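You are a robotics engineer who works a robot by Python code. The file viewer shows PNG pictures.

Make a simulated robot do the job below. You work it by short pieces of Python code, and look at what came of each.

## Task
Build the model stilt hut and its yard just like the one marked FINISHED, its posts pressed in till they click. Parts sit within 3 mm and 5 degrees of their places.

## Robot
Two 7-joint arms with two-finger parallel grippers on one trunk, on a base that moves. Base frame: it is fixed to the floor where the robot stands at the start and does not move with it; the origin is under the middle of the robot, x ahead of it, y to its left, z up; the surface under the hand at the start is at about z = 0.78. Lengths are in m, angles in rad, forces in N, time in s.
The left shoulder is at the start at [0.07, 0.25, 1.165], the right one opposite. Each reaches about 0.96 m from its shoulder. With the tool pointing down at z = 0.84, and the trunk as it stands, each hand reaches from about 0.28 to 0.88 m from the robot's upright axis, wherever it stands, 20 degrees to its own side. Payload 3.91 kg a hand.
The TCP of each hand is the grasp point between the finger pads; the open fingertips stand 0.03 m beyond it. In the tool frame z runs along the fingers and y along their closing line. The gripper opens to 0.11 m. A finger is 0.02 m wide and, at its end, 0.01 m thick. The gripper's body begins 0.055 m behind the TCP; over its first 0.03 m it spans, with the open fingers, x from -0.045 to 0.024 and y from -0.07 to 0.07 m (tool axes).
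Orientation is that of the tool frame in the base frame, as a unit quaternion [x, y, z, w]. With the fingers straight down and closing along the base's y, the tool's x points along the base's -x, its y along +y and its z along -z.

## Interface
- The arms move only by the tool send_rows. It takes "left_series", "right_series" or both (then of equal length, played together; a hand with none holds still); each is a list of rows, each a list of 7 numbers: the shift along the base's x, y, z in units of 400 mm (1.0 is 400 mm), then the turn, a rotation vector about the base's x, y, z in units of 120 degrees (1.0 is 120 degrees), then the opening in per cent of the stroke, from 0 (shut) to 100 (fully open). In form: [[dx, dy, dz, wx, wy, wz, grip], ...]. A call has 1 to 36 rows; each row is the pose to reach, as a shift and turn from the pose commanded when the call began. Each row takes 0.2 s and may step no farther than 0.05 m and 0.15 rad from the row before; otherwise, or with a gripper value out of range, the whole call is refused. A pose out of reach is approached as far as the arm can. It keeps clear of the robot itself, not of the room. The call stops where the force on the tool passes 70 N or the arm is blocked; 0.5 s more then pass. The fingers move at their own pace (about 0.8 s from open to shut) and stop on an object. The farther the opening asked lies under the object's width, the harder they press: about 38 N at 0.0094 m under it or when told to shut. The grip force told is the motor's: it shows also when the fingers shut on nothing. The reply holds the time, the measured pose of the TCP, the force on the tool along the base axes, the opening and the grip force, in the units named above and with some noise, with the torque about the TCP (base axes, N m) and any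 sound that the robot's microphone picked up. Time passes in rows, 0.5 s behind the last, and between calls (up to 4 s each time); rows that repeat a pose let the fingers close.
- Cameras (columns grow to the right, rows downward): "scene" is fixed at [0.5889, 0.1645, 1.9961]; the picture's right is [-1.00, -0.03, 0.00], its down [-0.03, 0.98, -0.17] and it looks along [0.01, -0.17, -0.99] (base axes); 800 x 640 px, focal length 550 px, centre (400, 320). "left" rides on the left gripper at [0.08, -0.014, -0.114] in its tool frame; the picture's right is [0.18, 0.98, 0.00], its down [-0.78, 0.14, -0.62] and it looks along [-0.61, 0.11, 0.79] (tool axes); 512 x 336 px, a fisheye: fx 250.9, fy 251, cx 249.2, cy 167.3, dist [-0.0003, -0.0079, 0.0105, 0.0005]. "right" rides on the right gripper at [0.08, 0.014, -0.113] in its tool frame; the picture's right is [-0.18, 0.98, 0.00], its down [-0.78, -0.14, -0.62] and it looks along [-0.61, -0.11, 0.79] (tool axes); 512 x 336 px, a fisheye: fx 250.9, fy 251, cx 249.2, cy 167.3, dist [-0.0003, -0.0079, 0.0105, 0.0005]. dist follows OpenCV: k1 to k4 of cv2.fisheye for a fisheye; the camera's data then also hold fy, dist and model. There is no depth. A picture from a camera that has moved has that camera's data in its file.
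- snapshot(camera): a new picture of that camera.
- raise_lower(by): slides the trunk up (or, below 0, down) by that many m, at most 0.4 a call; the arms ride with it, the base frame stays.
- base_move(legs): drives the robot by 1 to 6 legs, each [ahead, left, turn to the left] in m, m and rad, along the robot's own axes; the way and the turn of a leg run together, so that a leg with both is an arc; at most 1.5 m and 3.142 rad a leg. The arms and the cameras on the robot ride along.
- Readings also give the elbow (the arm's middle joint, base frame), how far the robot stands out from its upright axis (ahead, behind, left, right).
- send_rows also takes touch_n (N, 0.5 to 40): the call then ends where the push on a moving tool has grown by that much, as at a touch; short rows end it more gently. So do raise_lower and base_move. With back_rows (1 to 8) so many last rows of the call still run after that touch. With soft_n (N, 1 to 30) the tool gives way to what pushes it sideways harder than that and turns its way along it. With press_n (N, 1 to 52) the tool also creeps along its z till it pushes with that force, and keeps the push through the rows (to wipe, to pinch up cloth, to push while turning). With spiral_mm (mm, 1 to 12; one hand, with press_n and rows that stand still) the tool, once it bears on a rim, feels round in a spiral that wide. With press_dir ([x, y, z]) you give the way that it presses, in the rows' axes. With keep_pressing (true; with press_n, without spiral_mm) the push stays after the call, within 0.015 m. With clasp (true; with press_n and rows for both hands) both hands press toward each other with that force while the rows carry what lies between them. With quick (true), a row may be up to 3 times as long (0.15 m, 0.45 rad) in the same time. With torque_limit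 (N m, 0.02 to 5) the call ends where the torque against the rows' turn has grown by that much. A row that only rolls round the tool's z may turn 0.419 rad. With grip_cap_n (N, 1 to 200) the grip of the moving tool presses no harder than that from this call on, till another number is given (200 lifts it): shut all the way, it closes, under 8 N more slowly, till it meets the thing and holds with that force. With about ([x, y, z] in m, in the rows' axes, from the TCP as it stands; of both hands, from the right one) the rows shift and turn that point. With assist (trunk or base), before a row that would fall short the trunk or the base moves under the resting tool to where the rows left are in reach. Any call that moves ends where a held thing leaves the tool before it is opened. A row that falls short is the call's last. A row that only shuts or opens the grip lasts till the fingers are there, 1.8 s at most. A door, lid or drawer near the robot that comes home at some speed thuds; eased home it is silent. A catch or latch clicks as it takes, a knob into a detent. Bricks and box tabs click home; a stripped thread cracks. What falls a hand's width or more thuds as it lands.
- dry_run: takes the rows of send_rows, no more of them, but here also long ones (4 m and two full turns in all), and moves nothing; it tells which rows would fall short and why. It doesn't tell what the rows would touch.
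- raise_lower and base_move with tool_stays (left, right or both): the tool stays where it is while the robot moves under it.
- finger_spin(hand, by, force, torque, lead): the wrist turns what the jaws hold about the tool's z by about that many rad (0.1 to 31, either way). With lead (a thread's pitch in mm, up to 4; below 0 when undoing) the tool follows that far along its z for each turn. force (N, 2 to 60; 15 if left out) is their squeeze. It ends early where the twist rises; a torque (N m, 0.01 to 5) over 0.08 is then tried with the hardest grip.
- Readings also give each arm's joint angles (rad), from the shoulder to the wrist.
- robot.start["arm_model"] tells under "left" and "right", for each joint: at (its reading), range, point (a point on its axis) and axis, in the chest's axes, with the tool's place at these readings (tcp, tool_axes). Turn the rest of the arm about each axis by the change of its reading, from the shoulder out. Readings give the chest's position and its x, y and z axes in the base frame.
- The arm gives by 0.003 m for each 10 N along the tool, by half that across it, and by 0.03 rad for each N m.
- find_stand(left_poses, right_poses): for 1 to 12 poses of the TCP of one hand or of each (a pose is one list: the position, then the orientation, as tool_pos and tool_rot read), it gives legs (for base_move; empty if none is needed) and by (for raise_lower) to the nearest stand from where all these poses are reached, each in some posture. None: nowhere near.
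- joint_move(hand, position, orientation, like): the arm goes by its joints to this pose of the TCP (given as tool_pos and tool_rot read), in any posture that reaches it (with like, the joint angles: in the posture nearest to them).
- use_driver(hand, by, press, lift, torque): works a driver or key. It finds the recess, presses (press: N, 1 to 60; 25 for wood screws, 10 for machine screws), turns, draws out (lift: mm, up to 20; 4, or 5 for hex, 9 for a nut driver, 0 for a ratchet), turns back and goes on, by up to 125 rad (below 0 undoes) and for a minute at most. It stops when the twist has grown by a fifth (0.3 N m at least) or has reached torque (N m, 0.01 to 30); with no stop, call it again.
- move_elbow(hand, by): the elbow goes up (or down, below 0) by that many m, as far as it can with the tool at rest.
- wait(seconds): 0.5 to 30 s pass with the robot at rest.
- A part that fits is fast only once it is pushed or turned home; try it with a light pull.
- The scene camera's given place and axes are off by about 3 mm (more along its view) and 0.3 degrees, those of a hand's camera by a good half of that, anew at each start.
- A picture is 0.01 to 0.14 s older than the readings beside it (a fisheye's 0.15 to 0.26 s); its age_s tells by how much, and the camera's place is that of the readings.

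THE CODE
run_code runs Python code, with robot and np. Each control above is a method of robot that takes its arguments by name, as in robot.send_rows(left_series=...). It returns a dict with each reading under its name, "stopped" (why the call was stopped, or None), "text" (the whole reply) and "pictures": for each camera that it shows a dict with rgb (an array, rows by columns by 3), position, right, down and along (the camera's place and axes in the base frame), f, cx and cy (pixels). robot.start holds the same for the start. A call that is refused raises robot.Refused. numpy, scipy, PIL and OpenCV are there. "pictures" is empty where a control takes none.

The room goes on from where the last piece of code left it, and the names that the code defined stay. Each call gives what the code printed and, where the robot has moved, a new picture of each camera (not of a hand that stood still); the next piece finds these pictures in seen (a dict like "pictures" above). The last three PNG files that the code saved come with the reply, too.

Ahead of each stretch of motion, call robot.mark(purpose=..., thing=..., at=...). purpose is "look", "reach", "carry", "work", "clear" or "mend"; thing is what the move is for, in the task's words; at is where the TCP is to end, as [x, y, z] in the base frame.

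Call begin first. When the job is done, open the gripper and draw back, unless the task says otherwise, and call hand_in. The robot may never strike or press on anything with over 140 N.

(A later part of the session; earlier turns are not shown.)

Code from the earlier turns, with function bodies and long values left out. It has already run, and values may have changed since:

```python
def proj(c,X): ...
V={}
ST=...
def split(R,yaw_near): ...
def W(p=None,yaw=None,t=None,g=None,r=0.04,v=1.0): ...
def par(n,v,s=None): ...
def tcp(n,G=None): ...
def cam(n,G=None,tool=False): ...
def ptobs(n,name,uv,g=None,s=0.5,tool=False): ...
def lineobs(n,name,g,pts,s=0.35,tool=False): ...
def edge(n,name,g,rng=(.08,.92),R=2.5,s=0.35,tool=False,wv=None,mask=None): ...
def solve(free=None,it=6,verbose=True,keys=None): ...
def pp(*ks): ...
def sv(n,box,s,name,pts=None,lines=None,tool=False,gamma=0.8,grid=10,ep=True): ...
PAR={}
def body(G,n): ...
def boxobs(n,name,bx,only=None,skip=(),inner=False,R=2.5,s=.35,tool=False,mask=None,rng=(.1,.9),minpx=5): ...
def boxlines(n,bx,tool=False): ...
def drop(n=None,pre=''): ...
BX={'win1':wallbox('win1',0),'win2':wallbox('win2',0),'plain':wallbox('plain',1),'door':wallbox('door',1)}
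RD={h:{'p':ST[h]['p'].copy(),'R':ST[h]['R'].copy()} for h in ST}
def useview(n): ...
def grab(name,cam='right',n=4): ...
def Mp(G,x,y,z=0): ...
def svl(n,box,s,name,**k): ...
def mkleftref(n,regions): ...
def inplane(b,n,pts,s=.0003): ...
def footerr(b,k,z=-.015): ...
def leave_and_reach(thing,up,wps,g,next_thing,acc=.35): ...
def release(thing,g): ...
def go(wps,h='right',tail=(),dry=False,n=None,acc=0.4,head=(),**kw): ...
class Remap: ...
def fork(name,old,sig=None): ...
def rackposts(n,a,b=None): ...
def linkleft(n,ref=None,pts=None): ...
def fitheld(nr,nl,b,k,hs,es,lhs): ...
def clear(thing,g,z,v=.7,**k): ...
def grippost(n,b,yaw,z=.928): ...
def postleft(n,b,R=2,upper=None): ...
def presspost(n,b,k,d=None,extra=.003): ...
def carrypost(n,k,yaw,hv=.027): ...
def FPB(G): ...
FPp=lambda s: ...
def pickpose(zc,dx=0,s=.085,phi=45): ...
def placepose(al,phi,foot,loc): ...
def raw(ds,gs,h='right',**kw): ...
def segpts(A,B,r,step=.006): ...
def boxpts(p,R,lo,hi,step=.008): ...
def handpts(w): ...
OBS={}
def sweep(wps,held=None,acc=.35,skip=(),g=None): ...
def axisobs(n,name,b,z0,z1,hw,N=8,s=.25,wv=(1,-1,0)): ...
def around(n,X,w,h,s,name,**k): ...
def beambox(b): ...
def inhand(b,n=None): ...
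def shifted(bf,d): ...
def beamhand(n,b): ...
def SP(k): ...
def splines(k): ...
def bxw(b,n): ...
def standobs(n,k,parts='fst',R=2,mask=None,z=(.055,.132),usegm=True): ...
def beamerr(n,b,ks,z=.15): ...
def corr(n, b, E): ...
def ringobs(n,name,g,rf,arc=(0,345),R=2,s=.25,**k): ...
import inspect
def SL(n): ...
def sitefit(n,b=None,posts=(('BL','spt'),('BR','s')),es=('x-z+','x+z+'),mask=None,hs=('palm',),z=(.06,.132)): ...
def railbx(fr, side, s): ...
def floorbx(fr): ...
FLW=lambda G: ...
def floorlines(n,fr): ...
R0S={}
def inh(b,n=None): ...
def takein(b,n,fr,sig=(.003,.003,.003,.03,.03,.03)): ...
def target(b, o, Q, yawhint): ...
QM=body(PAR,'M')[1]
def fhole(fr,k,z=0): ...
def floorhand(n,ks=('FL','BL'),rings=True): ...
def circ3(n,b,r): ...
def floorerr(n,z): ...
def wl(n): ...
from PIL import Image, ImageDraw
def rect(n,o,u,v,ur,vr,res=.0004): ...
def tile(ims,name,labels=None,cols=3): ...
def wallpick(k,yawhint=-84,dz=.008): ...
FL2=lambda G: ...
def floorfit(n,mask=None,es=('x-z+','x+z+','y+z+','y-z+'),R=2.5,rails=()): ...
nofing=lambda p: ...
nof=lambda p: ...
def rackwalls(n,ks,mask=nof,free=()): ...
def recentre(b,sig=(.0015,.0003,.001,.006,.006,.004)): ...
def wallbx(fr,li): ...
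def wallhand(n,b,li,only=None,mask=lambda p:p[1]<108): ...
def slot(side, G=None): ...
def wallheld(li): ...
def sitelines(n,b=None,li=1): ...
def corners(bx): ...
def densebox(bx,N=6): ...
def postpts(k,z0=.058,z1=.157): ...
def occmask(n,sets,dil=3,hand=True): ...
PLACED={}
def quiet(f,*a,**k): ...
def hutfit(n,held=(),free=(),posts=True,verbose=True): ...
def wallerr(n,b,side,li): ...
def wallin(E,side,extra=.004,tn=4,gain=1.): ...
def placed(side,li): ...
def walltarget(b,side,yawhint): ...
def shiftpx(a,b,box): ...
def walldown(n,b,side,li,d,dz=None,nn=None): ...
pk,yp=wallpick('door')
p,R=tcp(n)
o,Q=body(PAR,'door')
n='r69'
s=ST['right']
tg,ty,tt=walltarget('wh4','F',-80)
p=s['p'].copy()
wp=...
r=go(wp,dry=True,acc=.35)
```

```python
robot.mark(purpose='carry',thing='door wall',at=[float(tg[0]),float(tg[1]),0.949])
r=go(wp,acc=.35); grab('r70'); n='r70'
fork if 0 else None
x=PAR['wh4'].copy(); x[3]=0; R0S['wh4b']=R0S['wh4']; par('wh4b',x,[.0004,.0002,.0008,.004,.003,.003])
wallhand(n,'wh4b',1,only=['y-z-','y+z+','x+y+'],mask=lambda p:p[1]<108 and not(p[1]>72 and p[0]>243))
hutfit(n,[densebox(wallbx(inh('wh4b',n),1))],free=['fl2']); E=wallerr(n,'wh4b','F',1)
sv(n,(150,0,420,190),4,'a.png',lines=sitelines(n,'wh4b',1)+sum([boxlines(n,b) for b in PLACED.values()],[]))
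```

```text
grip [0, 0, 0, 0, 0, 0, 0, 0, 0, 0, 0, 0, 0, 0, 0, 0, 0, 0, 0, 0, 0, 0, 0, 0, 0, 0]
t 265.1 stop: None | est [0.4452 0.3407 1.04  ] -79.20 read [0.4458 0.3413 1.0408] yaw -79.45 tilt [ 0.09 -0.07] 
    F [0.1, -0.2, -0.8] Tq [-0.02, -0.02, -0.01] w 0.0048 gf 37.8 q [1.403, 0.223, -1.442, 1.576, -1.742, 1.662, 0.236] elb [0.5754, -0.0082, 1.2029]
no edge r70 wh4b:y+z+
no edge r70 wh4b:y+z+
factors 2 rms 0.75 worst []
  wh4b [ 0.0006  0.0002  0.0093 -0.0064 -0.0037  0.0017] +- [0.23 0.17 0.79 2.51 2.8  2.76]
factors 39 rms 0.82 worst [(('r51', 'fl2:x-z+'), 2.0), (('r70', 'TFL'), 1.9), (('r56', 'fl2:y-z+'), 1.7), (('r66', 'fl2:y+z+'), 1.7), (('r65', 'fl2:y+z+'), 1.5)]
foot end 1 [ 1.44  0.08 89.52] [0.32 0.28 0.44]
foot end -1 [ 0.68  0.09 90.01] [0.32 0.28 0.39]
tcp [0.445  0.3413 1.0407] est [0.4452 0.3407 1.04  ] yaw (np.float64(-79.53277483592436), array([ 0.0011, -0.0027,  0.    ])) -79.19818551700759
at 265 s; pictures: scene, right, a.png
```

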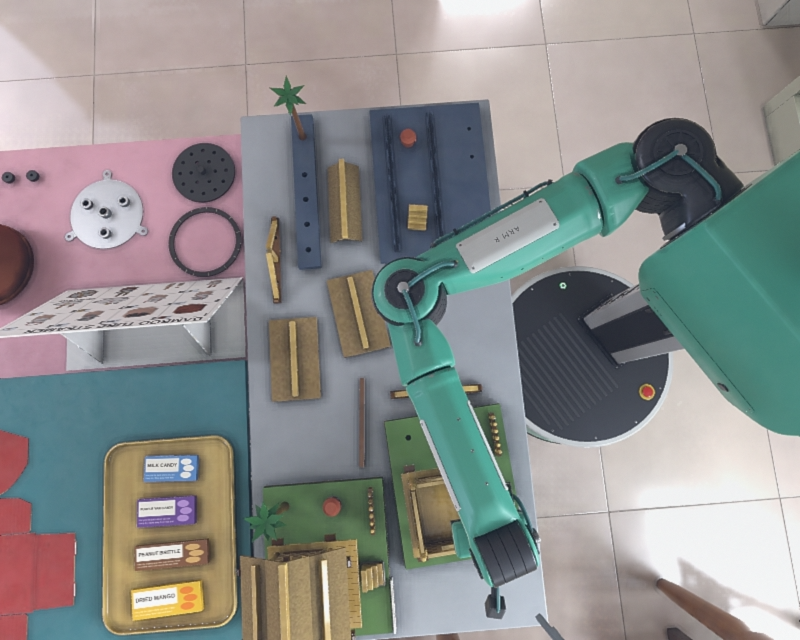

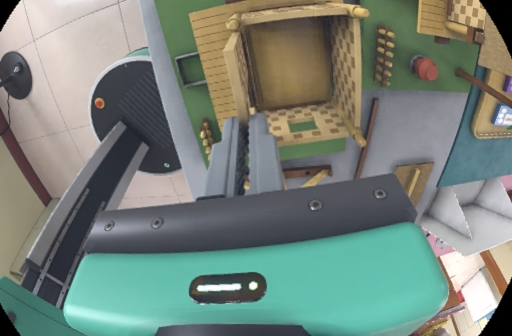

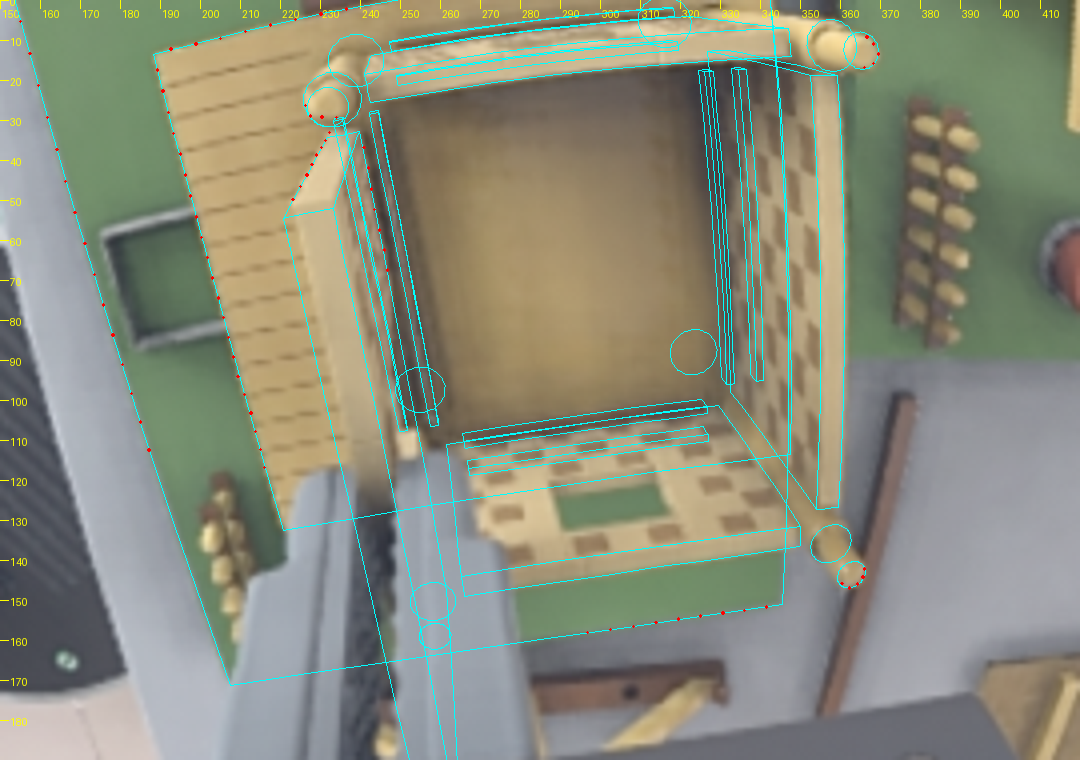

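```python
drop('r70','wh4b'); E=walldown('r70','wh4','F',1,[-.0007,.0007],.079,'r71')
```

```text
grip [0, 0, 0, 0, 0, 0, 0, 0, 0, 0]
t 269.0 stop: stopped in row 10 (right hand): the force on the tool changed by as much as was asked; the commanded pose now lies on the row's line, as far along as the tool got | est [0.4434 0.3403 0.9713] -79.45 read [0.4434 0.3403 0.9713] yaw -79.45 tilt [ 0.09 -0.07] 
    F [1.0, 0.2, 0.0] Tq [0.08, 0.03, -0.02] w 0.0048 gf 37.6 q [1.316, 0.218, -1.506, 1.543, -1.826, 1.569, 0.218] elb [0.5676, -0.0131, 1.1702]
   > stopped in row 10 (right hand): the force on the tool changed by as much as was asked; the commanded pose now lies on the row's line, as far along as the tool got
factors 38 rms 0.77 worst [(('r51', 'fl2:x-z+'), 2.0), (('r56', 'fl2:y-z+'), 1.7), (('r66', 'fl2:y+z+'), 1.7), (('r65', 'fl2:y+z+'), 1.5)]
foot end 1 [-0.86 -0.56 19.8 ] [0.19 0.17 0.38]
foot end -1 [-1.22 -0.56 20.37] [0.22 0.17 0.39]
tcp [0.4431 0.341  0.9707] est [0.4434 0.3403 0.9713] yaw (np.float64(-79.38498620149024), array([ 0.0016, -0.0021,  0.    ])) -79.44972506126595
at 269 s; pictures: scene, right, a.png
```

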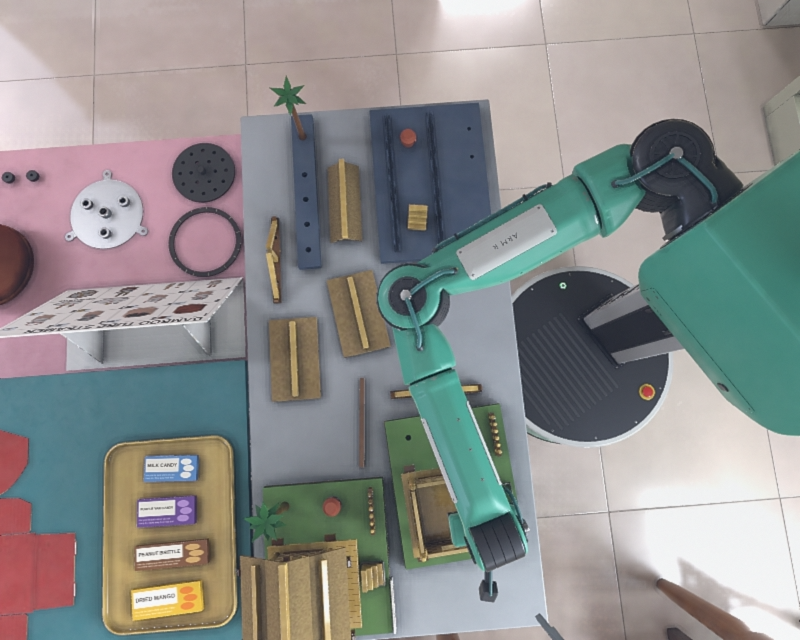

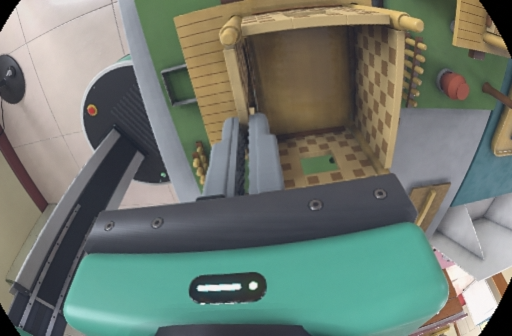

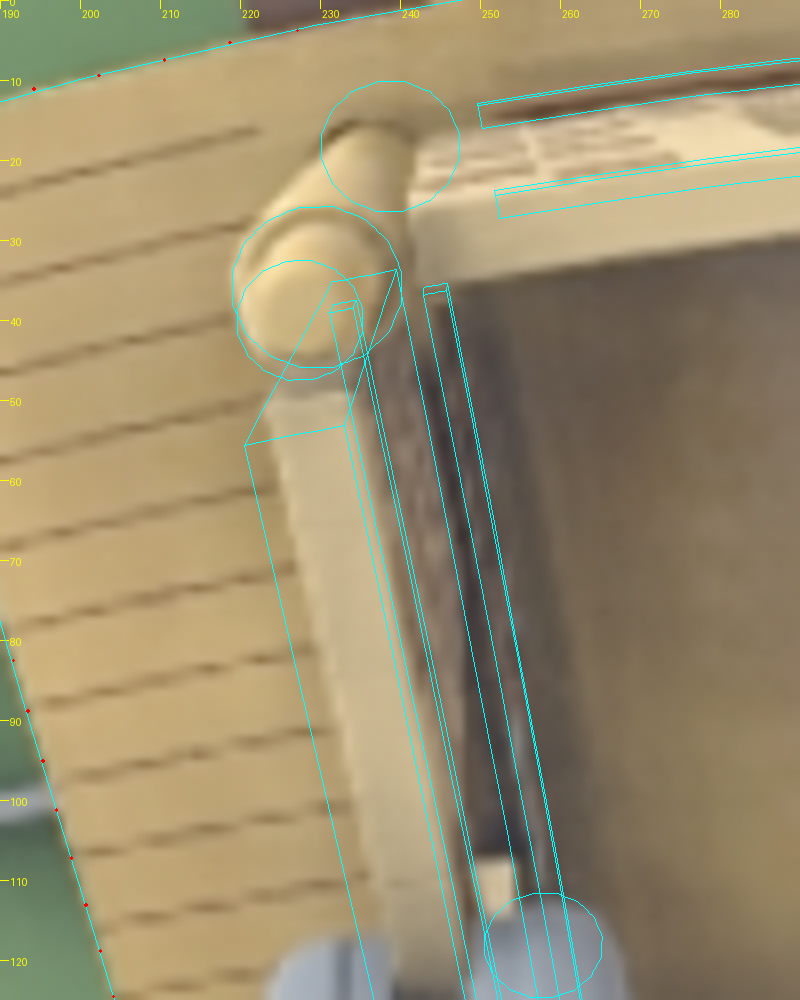

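```python
grab('l71','left'); n='r71'
svl('l71',(140,20,320,170),6,'c.png',lines=boxlines('l71',wallbx(inh('wh4',n),1))+boxlines('l71',wallbx(slot('F'),1)))
svl('l71',(140,20,320,170),6,'b.png')
sv('r70',(190,0,290,125),8,'a.png',lines=boxlines('r70',wallbx(inh('wh4','r70'),1)))
```

```text
at 269 s; pictures: c.png, b.png, a.png
```

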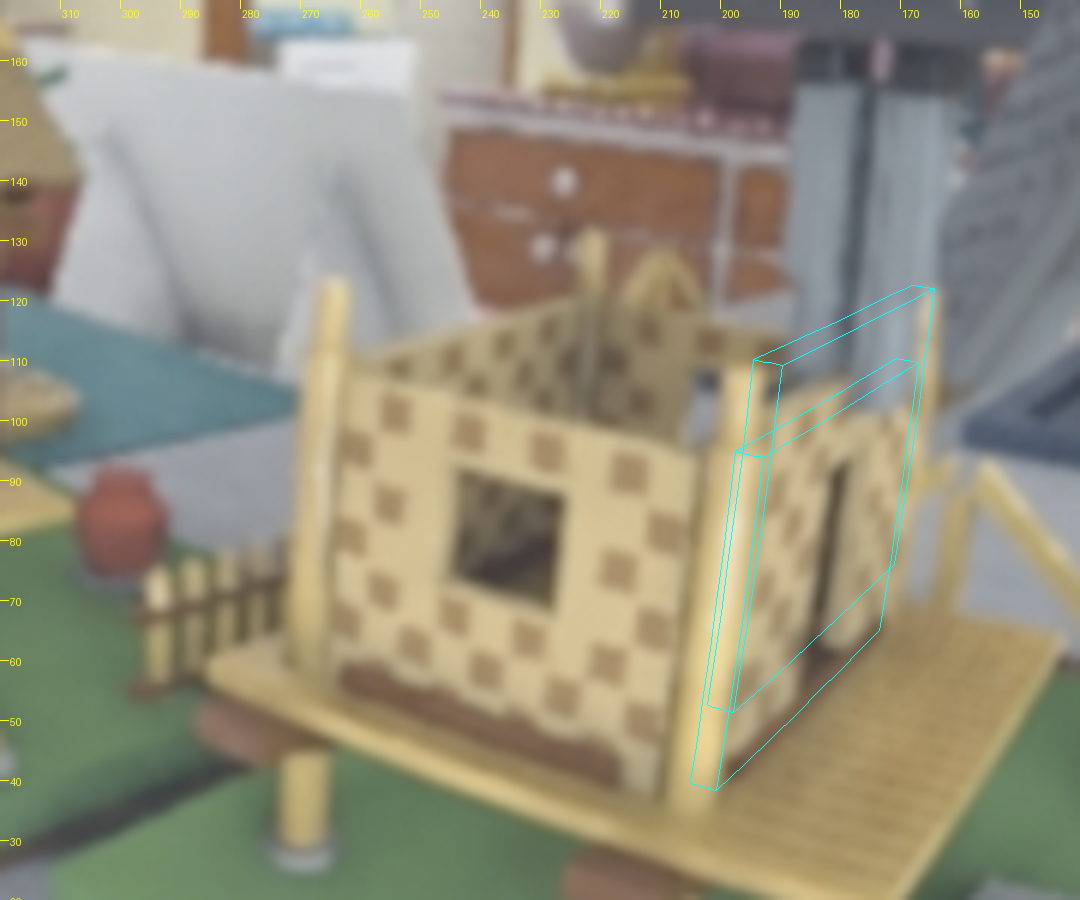

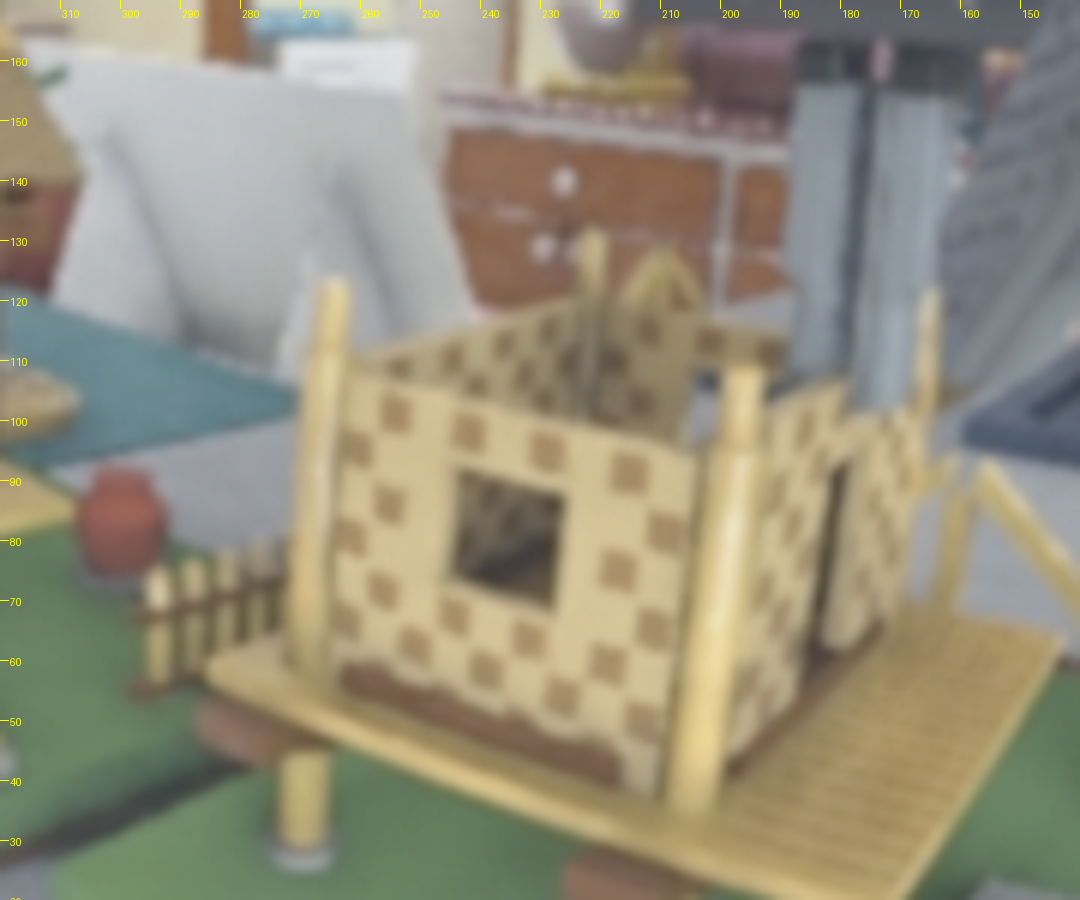

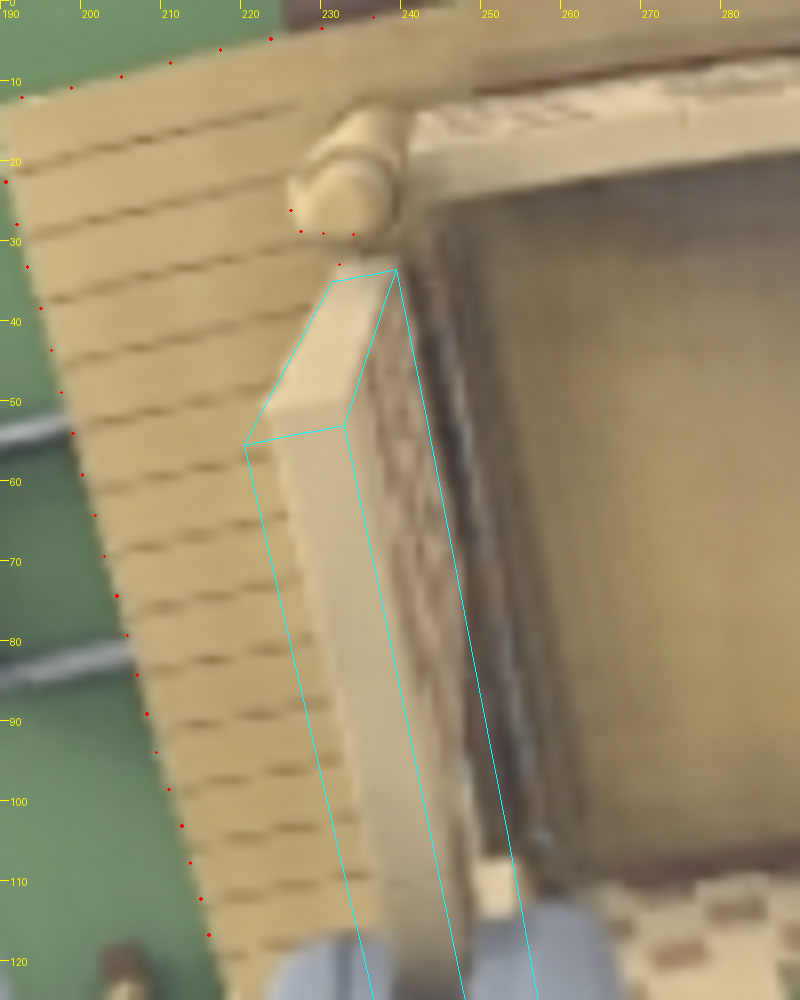

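```python
n='r71'; x=PAR['wh4'].copy(); x[2]+=.0145; x[3]=0; x[1]=.0001; x[5]=.001; par('wh4b',x,[.002,.0002,.001,.005,.015,.003])
b='wh4b'
for m in('r70','r71'):
    for it in range(2):
        drop(m,b)
        boxobs(m,b,wallbx(inh(b),1),only=['y-z-'],R=2,tool=True,mask=lambda p:48<p[1]<72,rng=(.02,.98),minpx=4,s=.3)
        solve(free=[b],verbose=False)
    pp(b)
drop('r70',b)
L=boxlines(n,wallbx(inh(b,n),1))+floorlines(n,FL2)
im=np.asarray(V[n]['rgb'])
sv(n,(205,25,275,125),10,'a.png',lines=L,gamma=.7); sv(n,(205,25,275,125),10,'b.png',gamma=.7,ep=False)
svl('l71',(155,30,215,130),10,'c.png',lines=boxlines('l71',wallbx(inh(b,n),1)))
```

```text
wh4b [ 0.0001  0.0001  0.0234  0.0004 -0.0046  0.0007] +- [ 2.    0.18  0.99  2.9  14.97  2.93]
  wh4b [ 0.0001  0.0001  0.0234  0.0014 -0.0042  0.0004] +- [ 2.    0.18  0.99  2.73 14.96  2.91]
at 269 s; pictures: a.png, b.png, c.png
```

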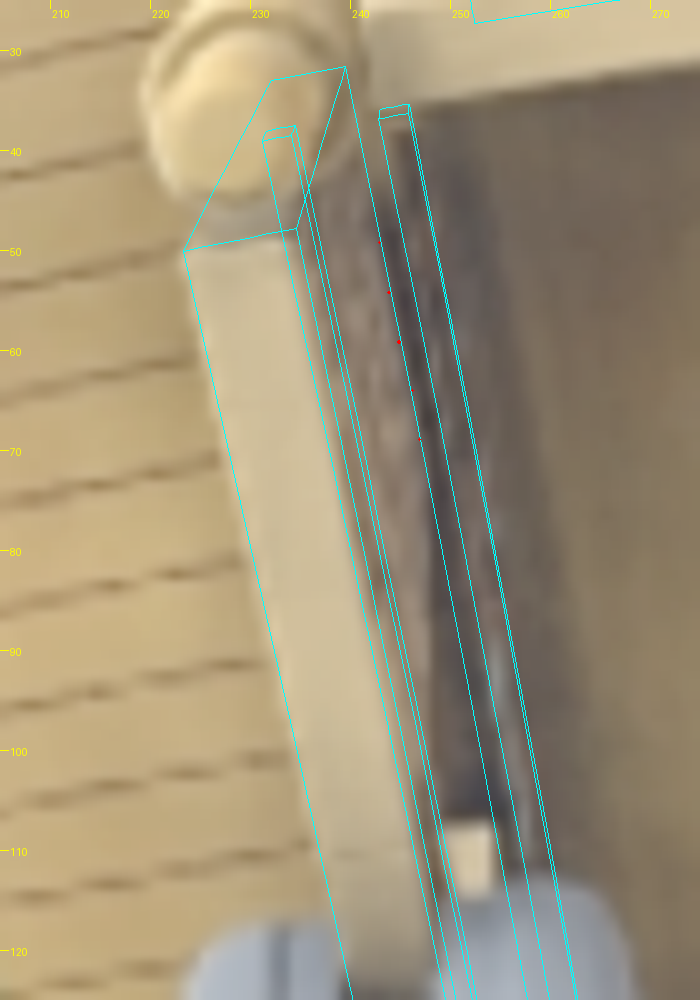

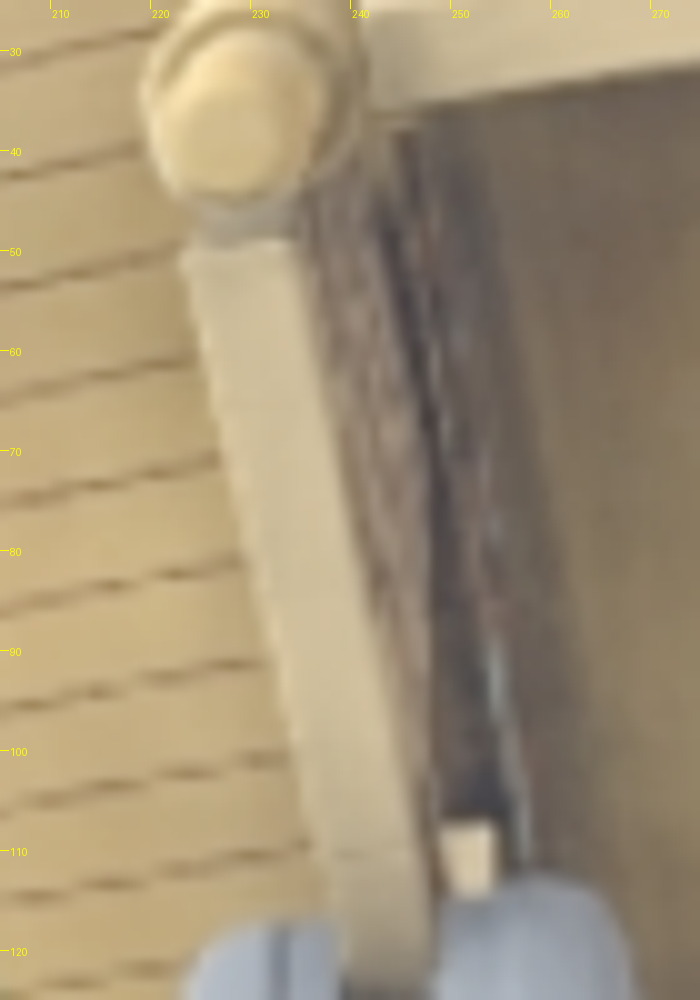

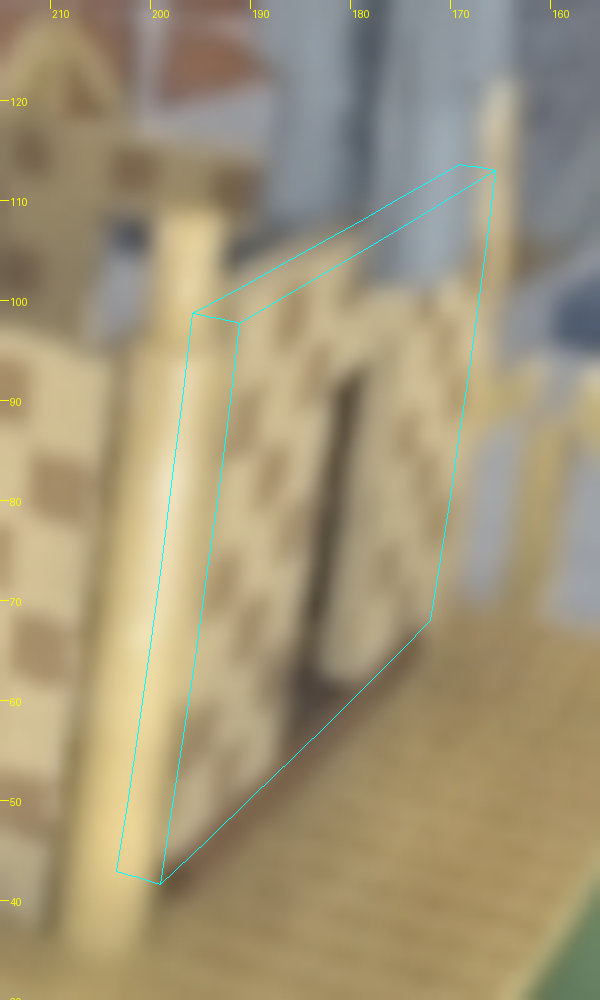

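```python
E=wallerr('r71','wh4b','F',1)
```

```text
foot end 1 [-1.26 -0.49  5.39] [0.15 2.32 1.28]
foot end -1 [-1.6  -0.49  5.86] [0.27 2.31 1.29]
tcp [0.4431 0.341  0.9707] est [0.4434 0.3403 0.9713] yaw (np.float64(-79.38498620149024), array([ 0.0016, -0.0021,  0.    ])) -79.44972506126595
at 269 s; pictures: none, as the robot has not moved
```

```python
s=ST['right']; p=s['p'].copy(); q=p+QM@np.array([.0013,.0002,0]); t=s['t']; yaw=s['yaw']+.15
z0=RD['right']['p'][2]
r=go([W([q[0],q[1],p[2]+.0004],yaw,t=t,v=.02,r=.0002),W([q[0],q[1],p[2]-.0095],yaw,t=t,v=.04)],touch_n=4); print('went down',z0-RD['right']['p'][2])
grab('r72'); n='r72'; grab('l72','left')
hutfit(n,[densebox(wallbx(inh('wh4b',n),1))],free=['fl2']); E=wallerr(n,'wh4b','F',1)
sv(n,(205,25,275,125),8,'a.png',lines=boxlines(n,wallbx(inh('wh4b',n),1)),gamma=.7)
svl('l72',(150,20,280,130),7,'c.png',lines=boxlines('l72',wallbx(slot('F'),1))+boxlines('l72',PLACED['L']))
```

```text
grip [0, 0, 0, 0, 0, 0, 0]
t 270.6 stop: None | est [0.4446 0.3407 0.9618] -79.30 read [0.4441 0.3412 0.963 ] yaw -78.97 tilt [ 0.02 -0.16] 
    F [0.5, -1.3, 3.2] Tq [0.03, 0.04, 0.0] w 0.0048 gf 38.4 q [1.307, 0.218, -1.515, 1.534, -1.834, 1.559, 0.204] elb [0.5643, -0.0114, 1.1662]
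went down 0.008300000000000085
factors 40 rms 0.76 worst [(('r51', 'fl2:x-z+'), 2.1), (('r56', 'fl2:y-z+'), 1.7), (('r66', 'fl2:y+z+'), 1.6), (('r65', 'fl2:y+z+'), 1.5)]
foot end 1 [ 0.03 -0.45 -2.02] [0.17 0.16 0.36]
foot end -1 [ 0.4  -0.45 -1.48] [0.21 0.16 0.37]
tcp [0.4446 0.3414 0.9633] est [0.4446 0.3407 0.9618] yaw (np.float64(-79.01588633745779), array([ 0.0011, -0.0033,  0.    ])) -79.29972506126595
at 271 s; pictures: scene, right, a.png, c.png
```

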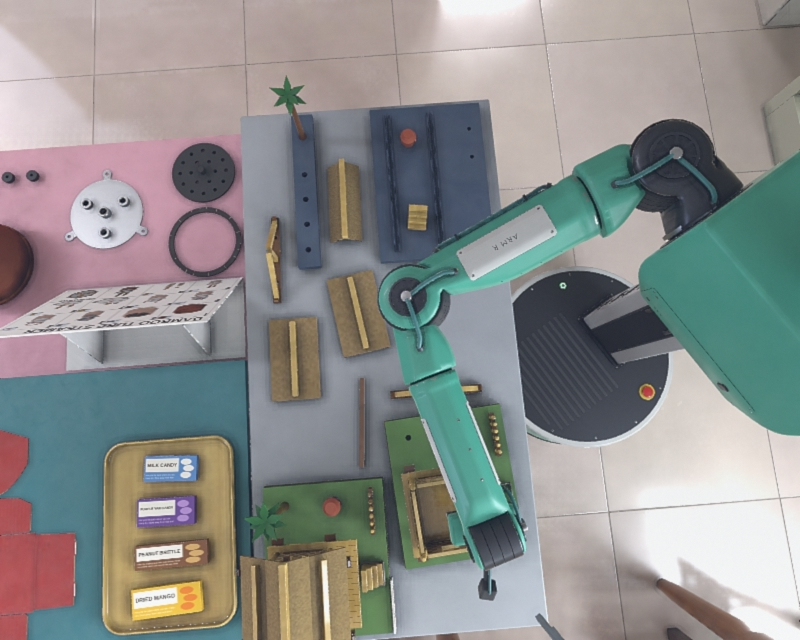

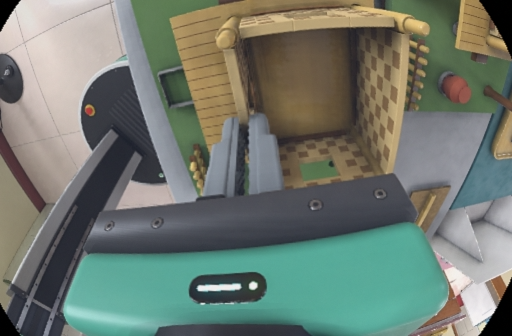

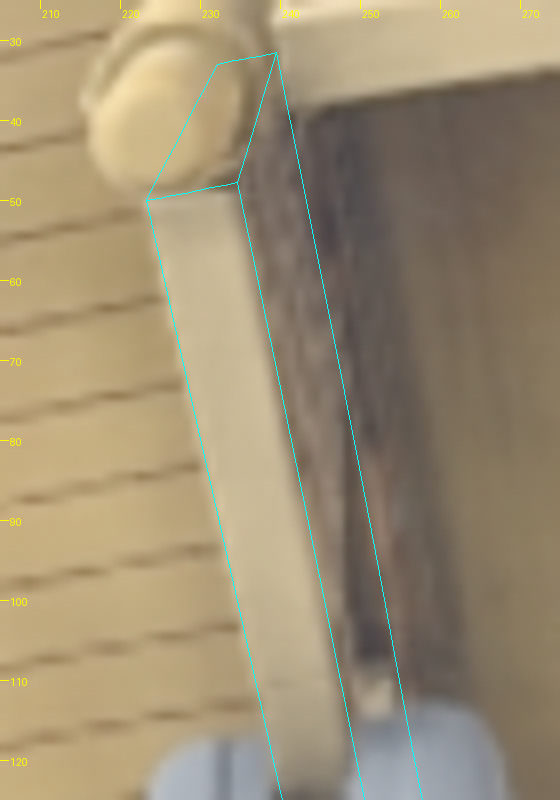

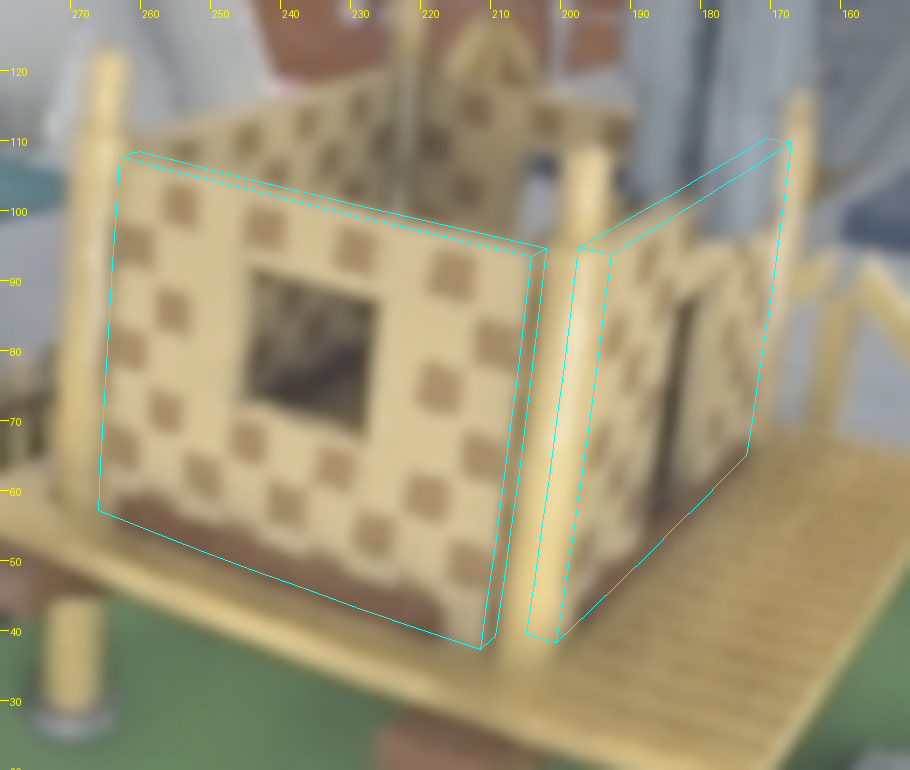

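```python
placed('F',1)
for m in('r53','r58'): pass
rackwalls('r53',['win1'],mask=nof)
sv('r52',(140,60,220,150),10,'a.png',ep=False); sv('r57',(275,40,355,130),10,'b.png',ep=False); sv('r44',(150,55,220,120),12,'c.png',ep=False)
```

```text
no edge r53 win1:x-z+
no edge r53 win1:x-z+
factors 3 rms 0.49 worst []
at 271 s; pictures: a.png, b.png, c.png
```

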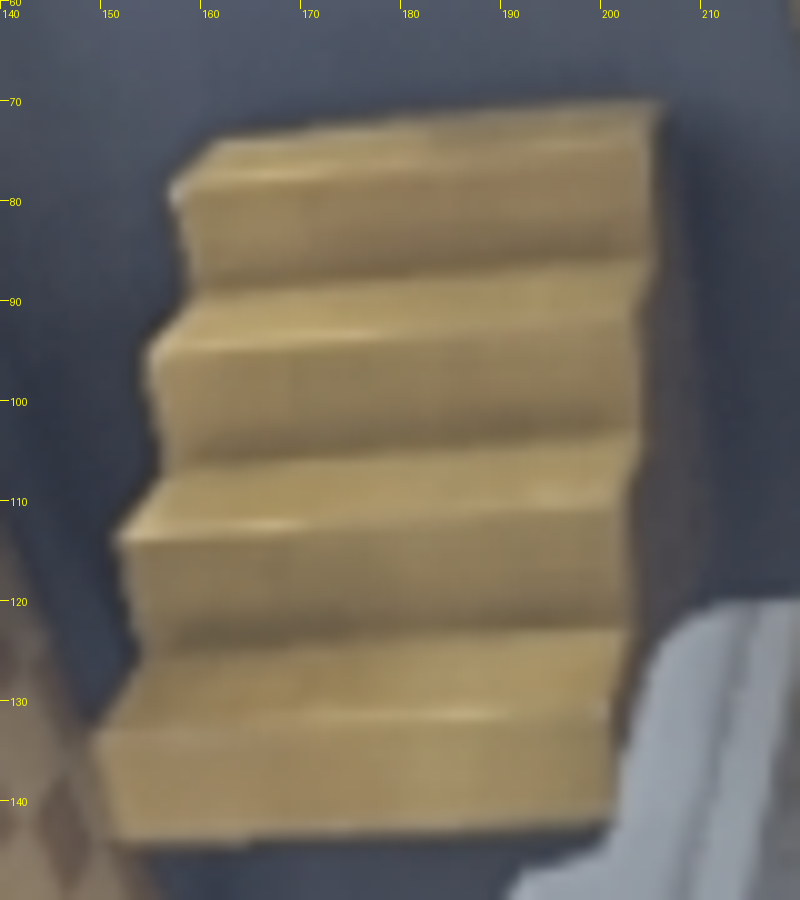

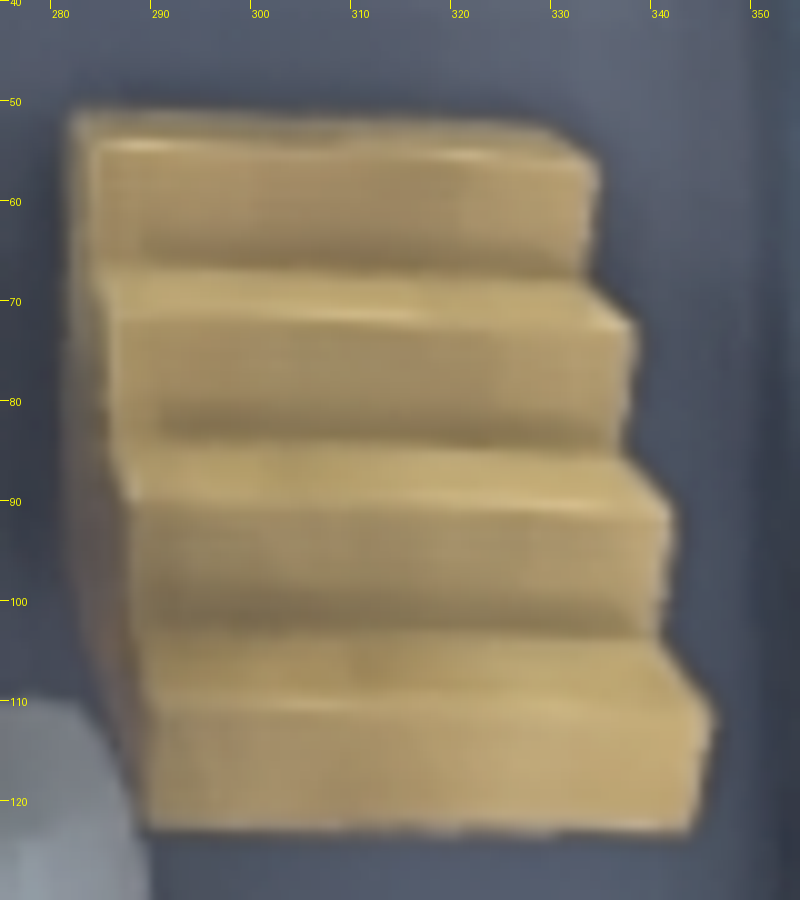

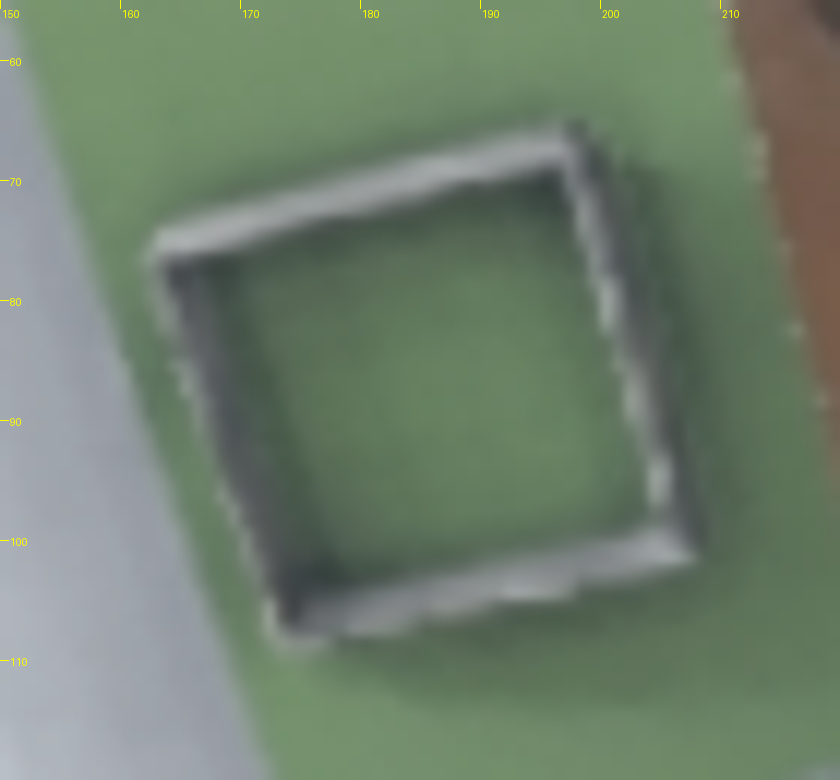

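```python
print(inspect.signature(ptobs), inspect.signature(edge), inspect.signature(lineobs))
par('stairs',[.566,-.262,.8003,0,0,np.radians(-90)],[1,1,.001,.002,.002,1]); par('sd',[.04,.04,.048],[.01,.01,.01])
STW=lambda G:body(G,'stairs')
def spt(fr,i,j,s): return lambda G:fr(G)[0]+fr(G)[1]@np.array([G['sd'][0]*(i/4-.5),s*G['sd'][1]/2,G['sd'][2]*j/4])
obs={'r52':[(0,1,-1,157,78.5),(0,1,1,205,74.5),(0,0,-1,161.5,74),(0,0,1,206.3,70),(1,2,-1,154.4,95.3),(2,3,-1,151.7,113.7),(3,4,-1,149.2,133.5),(4,4,-1,151.7,144.5),(4,4,1,201,142.3),(3,4,1,201,131)],
'r57':[(0,0,-1,281.8,51),(0,1,-1,284,54.3),(0,1,1,335,56),(0,0,1,330,52.6),(1,2,1,338.8,72.3),(1,2,-1,286,71.3),(2,3,1,342.4,91),(2,3,-1,288,89.7),(3,4,1,346.3,111.3),(3,4,-1,289.5,110),(4,4,1,344.3,123.3),(4,4,-1,289.5,123)]}
for n,l in obs.items():
    for i,j,s_,u,v in l: ptobs(n,f'st{i}{j}{s_}',spt(STW,i,j,s_),(u,v),.5)
solve(free=['stairs','sd','T:r52','T:r57']); pp('stairs'); pp('sd'); print(np.degrees(PAR['stairs'][5]))
def stairlines(fr):
    L=[]; prof=[(0,0),(0,1),(1,1),(1,2),(2,2),(2,3),(3,3),(3,4),(4,4),(4,0),(0,0)]
    for s_ in(1,-1): L+=[(spt(fr,*a,s_)(PAR),spt(fr,*b,s_)(PAR)) for a,b in zip(prof,prof[1:])]
    L+=[(spt(fr,*a,1)(PAR),spt(fr,*a,-1)(PAR)) for a in prof]; return L
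sv('r52',(140,60,220,150),8,'a.png',lines=stairlines(STW),ep=False); sv('r57',(275,40,355,130),8,'b.png',lines=stairlines(STW),ep=False)
par('frm',[-.128,0,.0215,.0215,.002,.008],[.005,.002,.003,.003,.001,.003])
def frmbx(o): return lambda G:(*body(G,'M'),np.array([G['frm'][0]-G['frm'][2]-o*G['frm'][4],G['frm'][1]-G['frm'][3]-o*G['frm'][4],0]),np.array([G['frm'][0]+G['frm'][2]+o*G['frm'][4],G['frm'][1]+G['frm'][3]+o*G['frm'][4],G['frm'][5]]))
def boxall(bx):
    C_=corners(bx); return [(C_[i],C_[j]) for i in range(8) for j in range(i) if bin(i^j).count('1')==1]
sv('r44',(150,55,220,120),12,'c.png',ep=False,lines=boxall(frmbx(0))+boxall(frmbx(1)))
```

```text
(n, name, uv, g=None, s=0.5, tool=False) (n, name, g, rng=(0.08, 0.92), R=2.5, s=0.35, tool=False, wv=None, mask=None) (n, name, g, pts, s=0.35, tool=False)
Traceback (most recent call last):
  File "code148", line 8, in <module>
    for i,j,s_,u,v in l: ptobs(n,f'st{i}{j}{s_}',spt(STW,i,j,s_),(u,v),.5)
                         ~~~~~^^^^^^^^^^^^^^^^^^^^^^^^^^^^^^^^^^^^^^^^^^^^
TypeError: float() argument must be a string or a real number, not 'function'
at 271 s; pictures: none, as the robot has not moved
```

```python
for n,l in obs.items():
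    for i,j,s_,u,v in l: ptobs(n,f'st{i}{j}{s_}',(u,v),spt(STW,i,j,s_),.5)
solve(free=['stairs','sd','T:r52','T:r57']); pp('stairs'); pp('sd'); print(np.degrees(PAR['stairs'][5]))
def stairlines(fr):
    L=[]; prof=[(0,0),(0,1),(1,1),(1,2),(2,2),(2,3),(3,3),(3,4),(4,4),(4,0),(0,0)]
    for s_ in(1,-1): L+=[(spt(fr,*a,s_)(PAR),spt(fr,*b,s_)(PAR)) for a,b in zip(prof,prof[1:])]
    L+=[(spt(fr,*a,1)(PAR),spt(fr,*a,-1)(PAR)) for a in prof]; return L
sv('r52',(140,60,220,150),8,'a.png',lines=stairlines(STW),ep=False); sv('r57',(275,40,355,130),8,'b.png',lines=stairlines(STW),ep=False)
par('frm',[-.128,0,.0215,.0215,.002,.008],[.005,.002,.003,.003,.001,.003])
def frmbx(o): return lambda G:(*body(G,'M'),np.array([G['frm'][0]-G['frm'][2]-o*G['frm'][4],G['frm'][1]-G['frm'][3]-o*G['frm'][4],0]),np.array([G['frm'][0]+G['frm'][2]+o*G['frm'][4],G['frm'][1]+G['frm'][3]+o*G['frm'][4],G['frm'][5]]))
def boxall(bx):
    C_=corners(bx); return [(C_[i],C_[j]) for i in range(8) for j in range(i) if bin(i^j).count('1')==1]
sv('r44',(150,55,220,120),12,'c.png',ep=False,lines=boxall(frmbx(0))+boxall(frmbx(1)))
```

```text
factors 31 rms 0.70 worst [(('r52', 'st441'), 2.1)]
  stairs [ 0.5607 -0.2649  0.8002  0.0002  0.0003 -1.6062] +- [0.16 0.24 0.6  1.92 1.97 3.94]
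  sd [0.0395 0.0395 0.0502] +- [0.35 0.19 0.68]
-92.0298012163684
at 271 s; pictures: a.png, b.png, c.png
```

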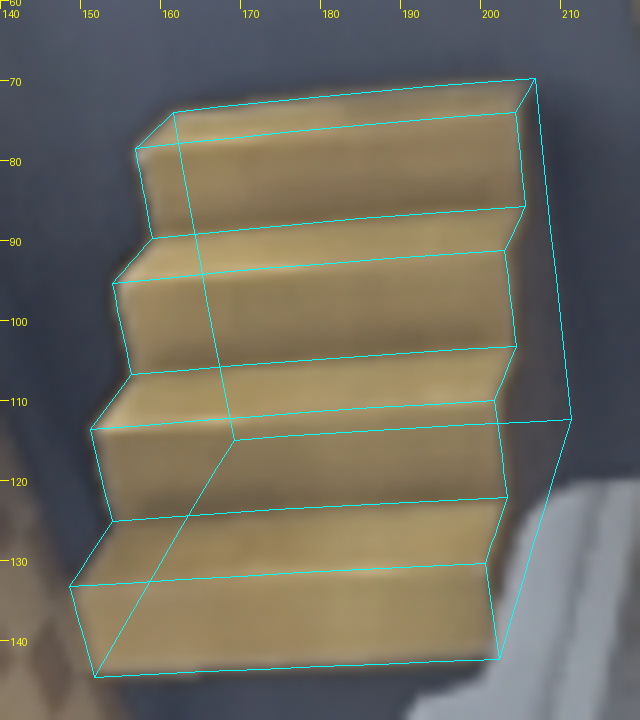

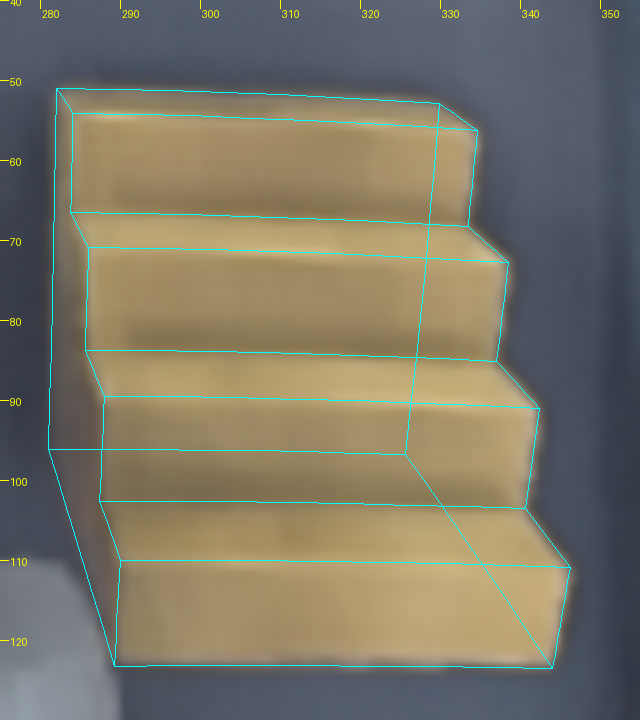

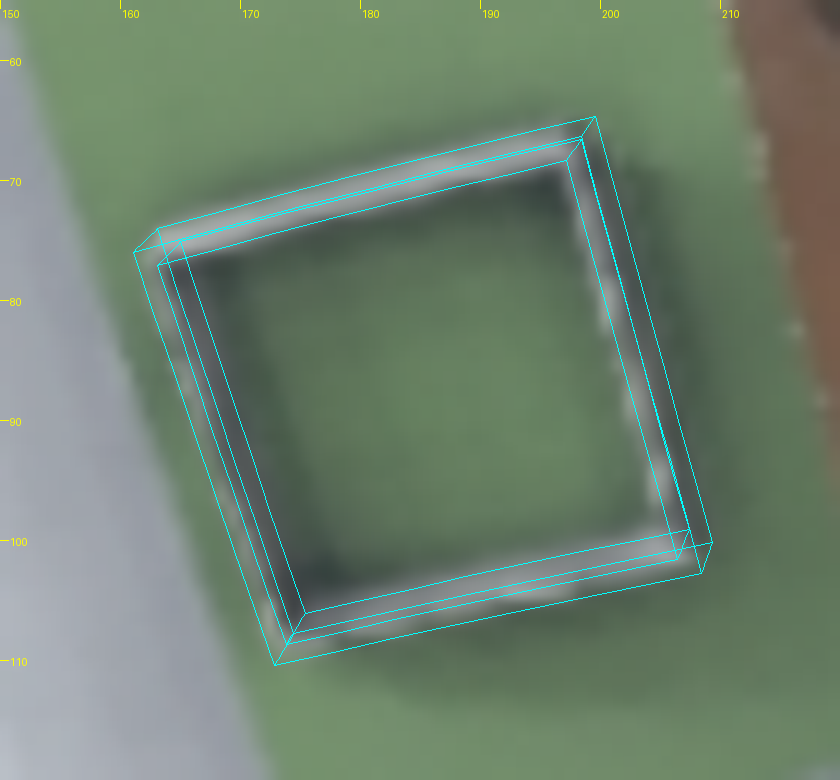

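```python
def frmedges(n,mask=None,R=2):
    cp=body(PAR,'M')[1].T@(cam(n)['position']-PAR['M'][:3])
    for o in(0,1):
        for ax in(0,1):
            for sg in(-1,1):
                _,_,lo,hi=frmbx(o)(PAR); c=(hi if sg>0 else lo)[ax]; outward=(cp[ax]-c)*sg>0
                top=(not outward) if o else outward
                def g(G,o=o,ax=ax,sg=sg,top=top):
                    p,Q,lo,hi=frmbx(o)(G); a=np.zeros(3); b=np.zeros(3); a[ax]=b[ax]=(hi if sg>0 else lo)[ax]; a[1-ax]=lo[1-ax]; b[1-ax]=hi[1-ax]; a[2]=b[2]=hi[2]*top
                    return p+Q@a,p+Q@b
                quiet(edge,n,f'frm{o}{ax}{sg}',g,rng=(.15,.85),R=R,s=.5,wv=(-.5,1,-.5),mask=mask)
for n in('r45',): 
    for it in range(2):
        quiet(boxobs,n,'plate',BX['plate'],only=['x-z+','y+z+'],R=2.5,rng=(.03,.97),mask=occmask(n,[postpts('FL',0)]+[densebox(bxw('bh1',n))]))
        quiet(standobs,n,'BL','f'); quiet(standobs,n,'BR','f'); solve(free=['T:'+n],verbose=False)
fv=['r43','r44','r45','r51','r70','r71','r54','r4']
for it in range(3):
    for n in fv:
        drop(n,'frm')
        sets=[] if n in('r43','r44','r4') else [postpts('FL')]+([densebox(floorbx(FL2))] if n!='r45' else [])
        frmedges(n,occmask(n,sets,dil=2),R=2 if it==0 else 1.5)
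    solve(free=['frm','T:r45'])
pp('frm')
tile([np.asarray(Image.open(sv(n,around(n,Mp(PAR,-.128,0,0),35) if 0 else tuple(int(v) for v in np.r_[proj(cam(n),[Mp(PAR,-.128,0,0)])[0]-35,proj(cam(n),[Mp(PAR,-.128,0,0)])[0]+35]),7,'t.png',lines=boxall(frmbx(0))+boxall(frmbx(1))) or 't.png').convert('RGB')) for n in('r44','r45','r71','r4')],'a.png',cols=2)
```

```text
factors 26 rms 0.99 worst [(('r45', 'frm011'), 2.7), (('r70', 'frm011'), 1.5)]
factors 31 rms 0.85 worst [(('r45', 'frm011'), 1.9), (('r70', 'frm00-1'), 1.6), (('r70', 'frm011'), 1.5)]
factors 32 rms 0.85 worst [(('r70', 'frm00-1'), 1.7), (('r45', 'frm011'), 1.6)]
  frm [-0.1305  0.0023  0.0179  0.0178  0.0083  0.006 ] +- [0.29 0.17 0.32 0.24 0.53 1.05]
at 271 s; pictures: t.png, a.png
```

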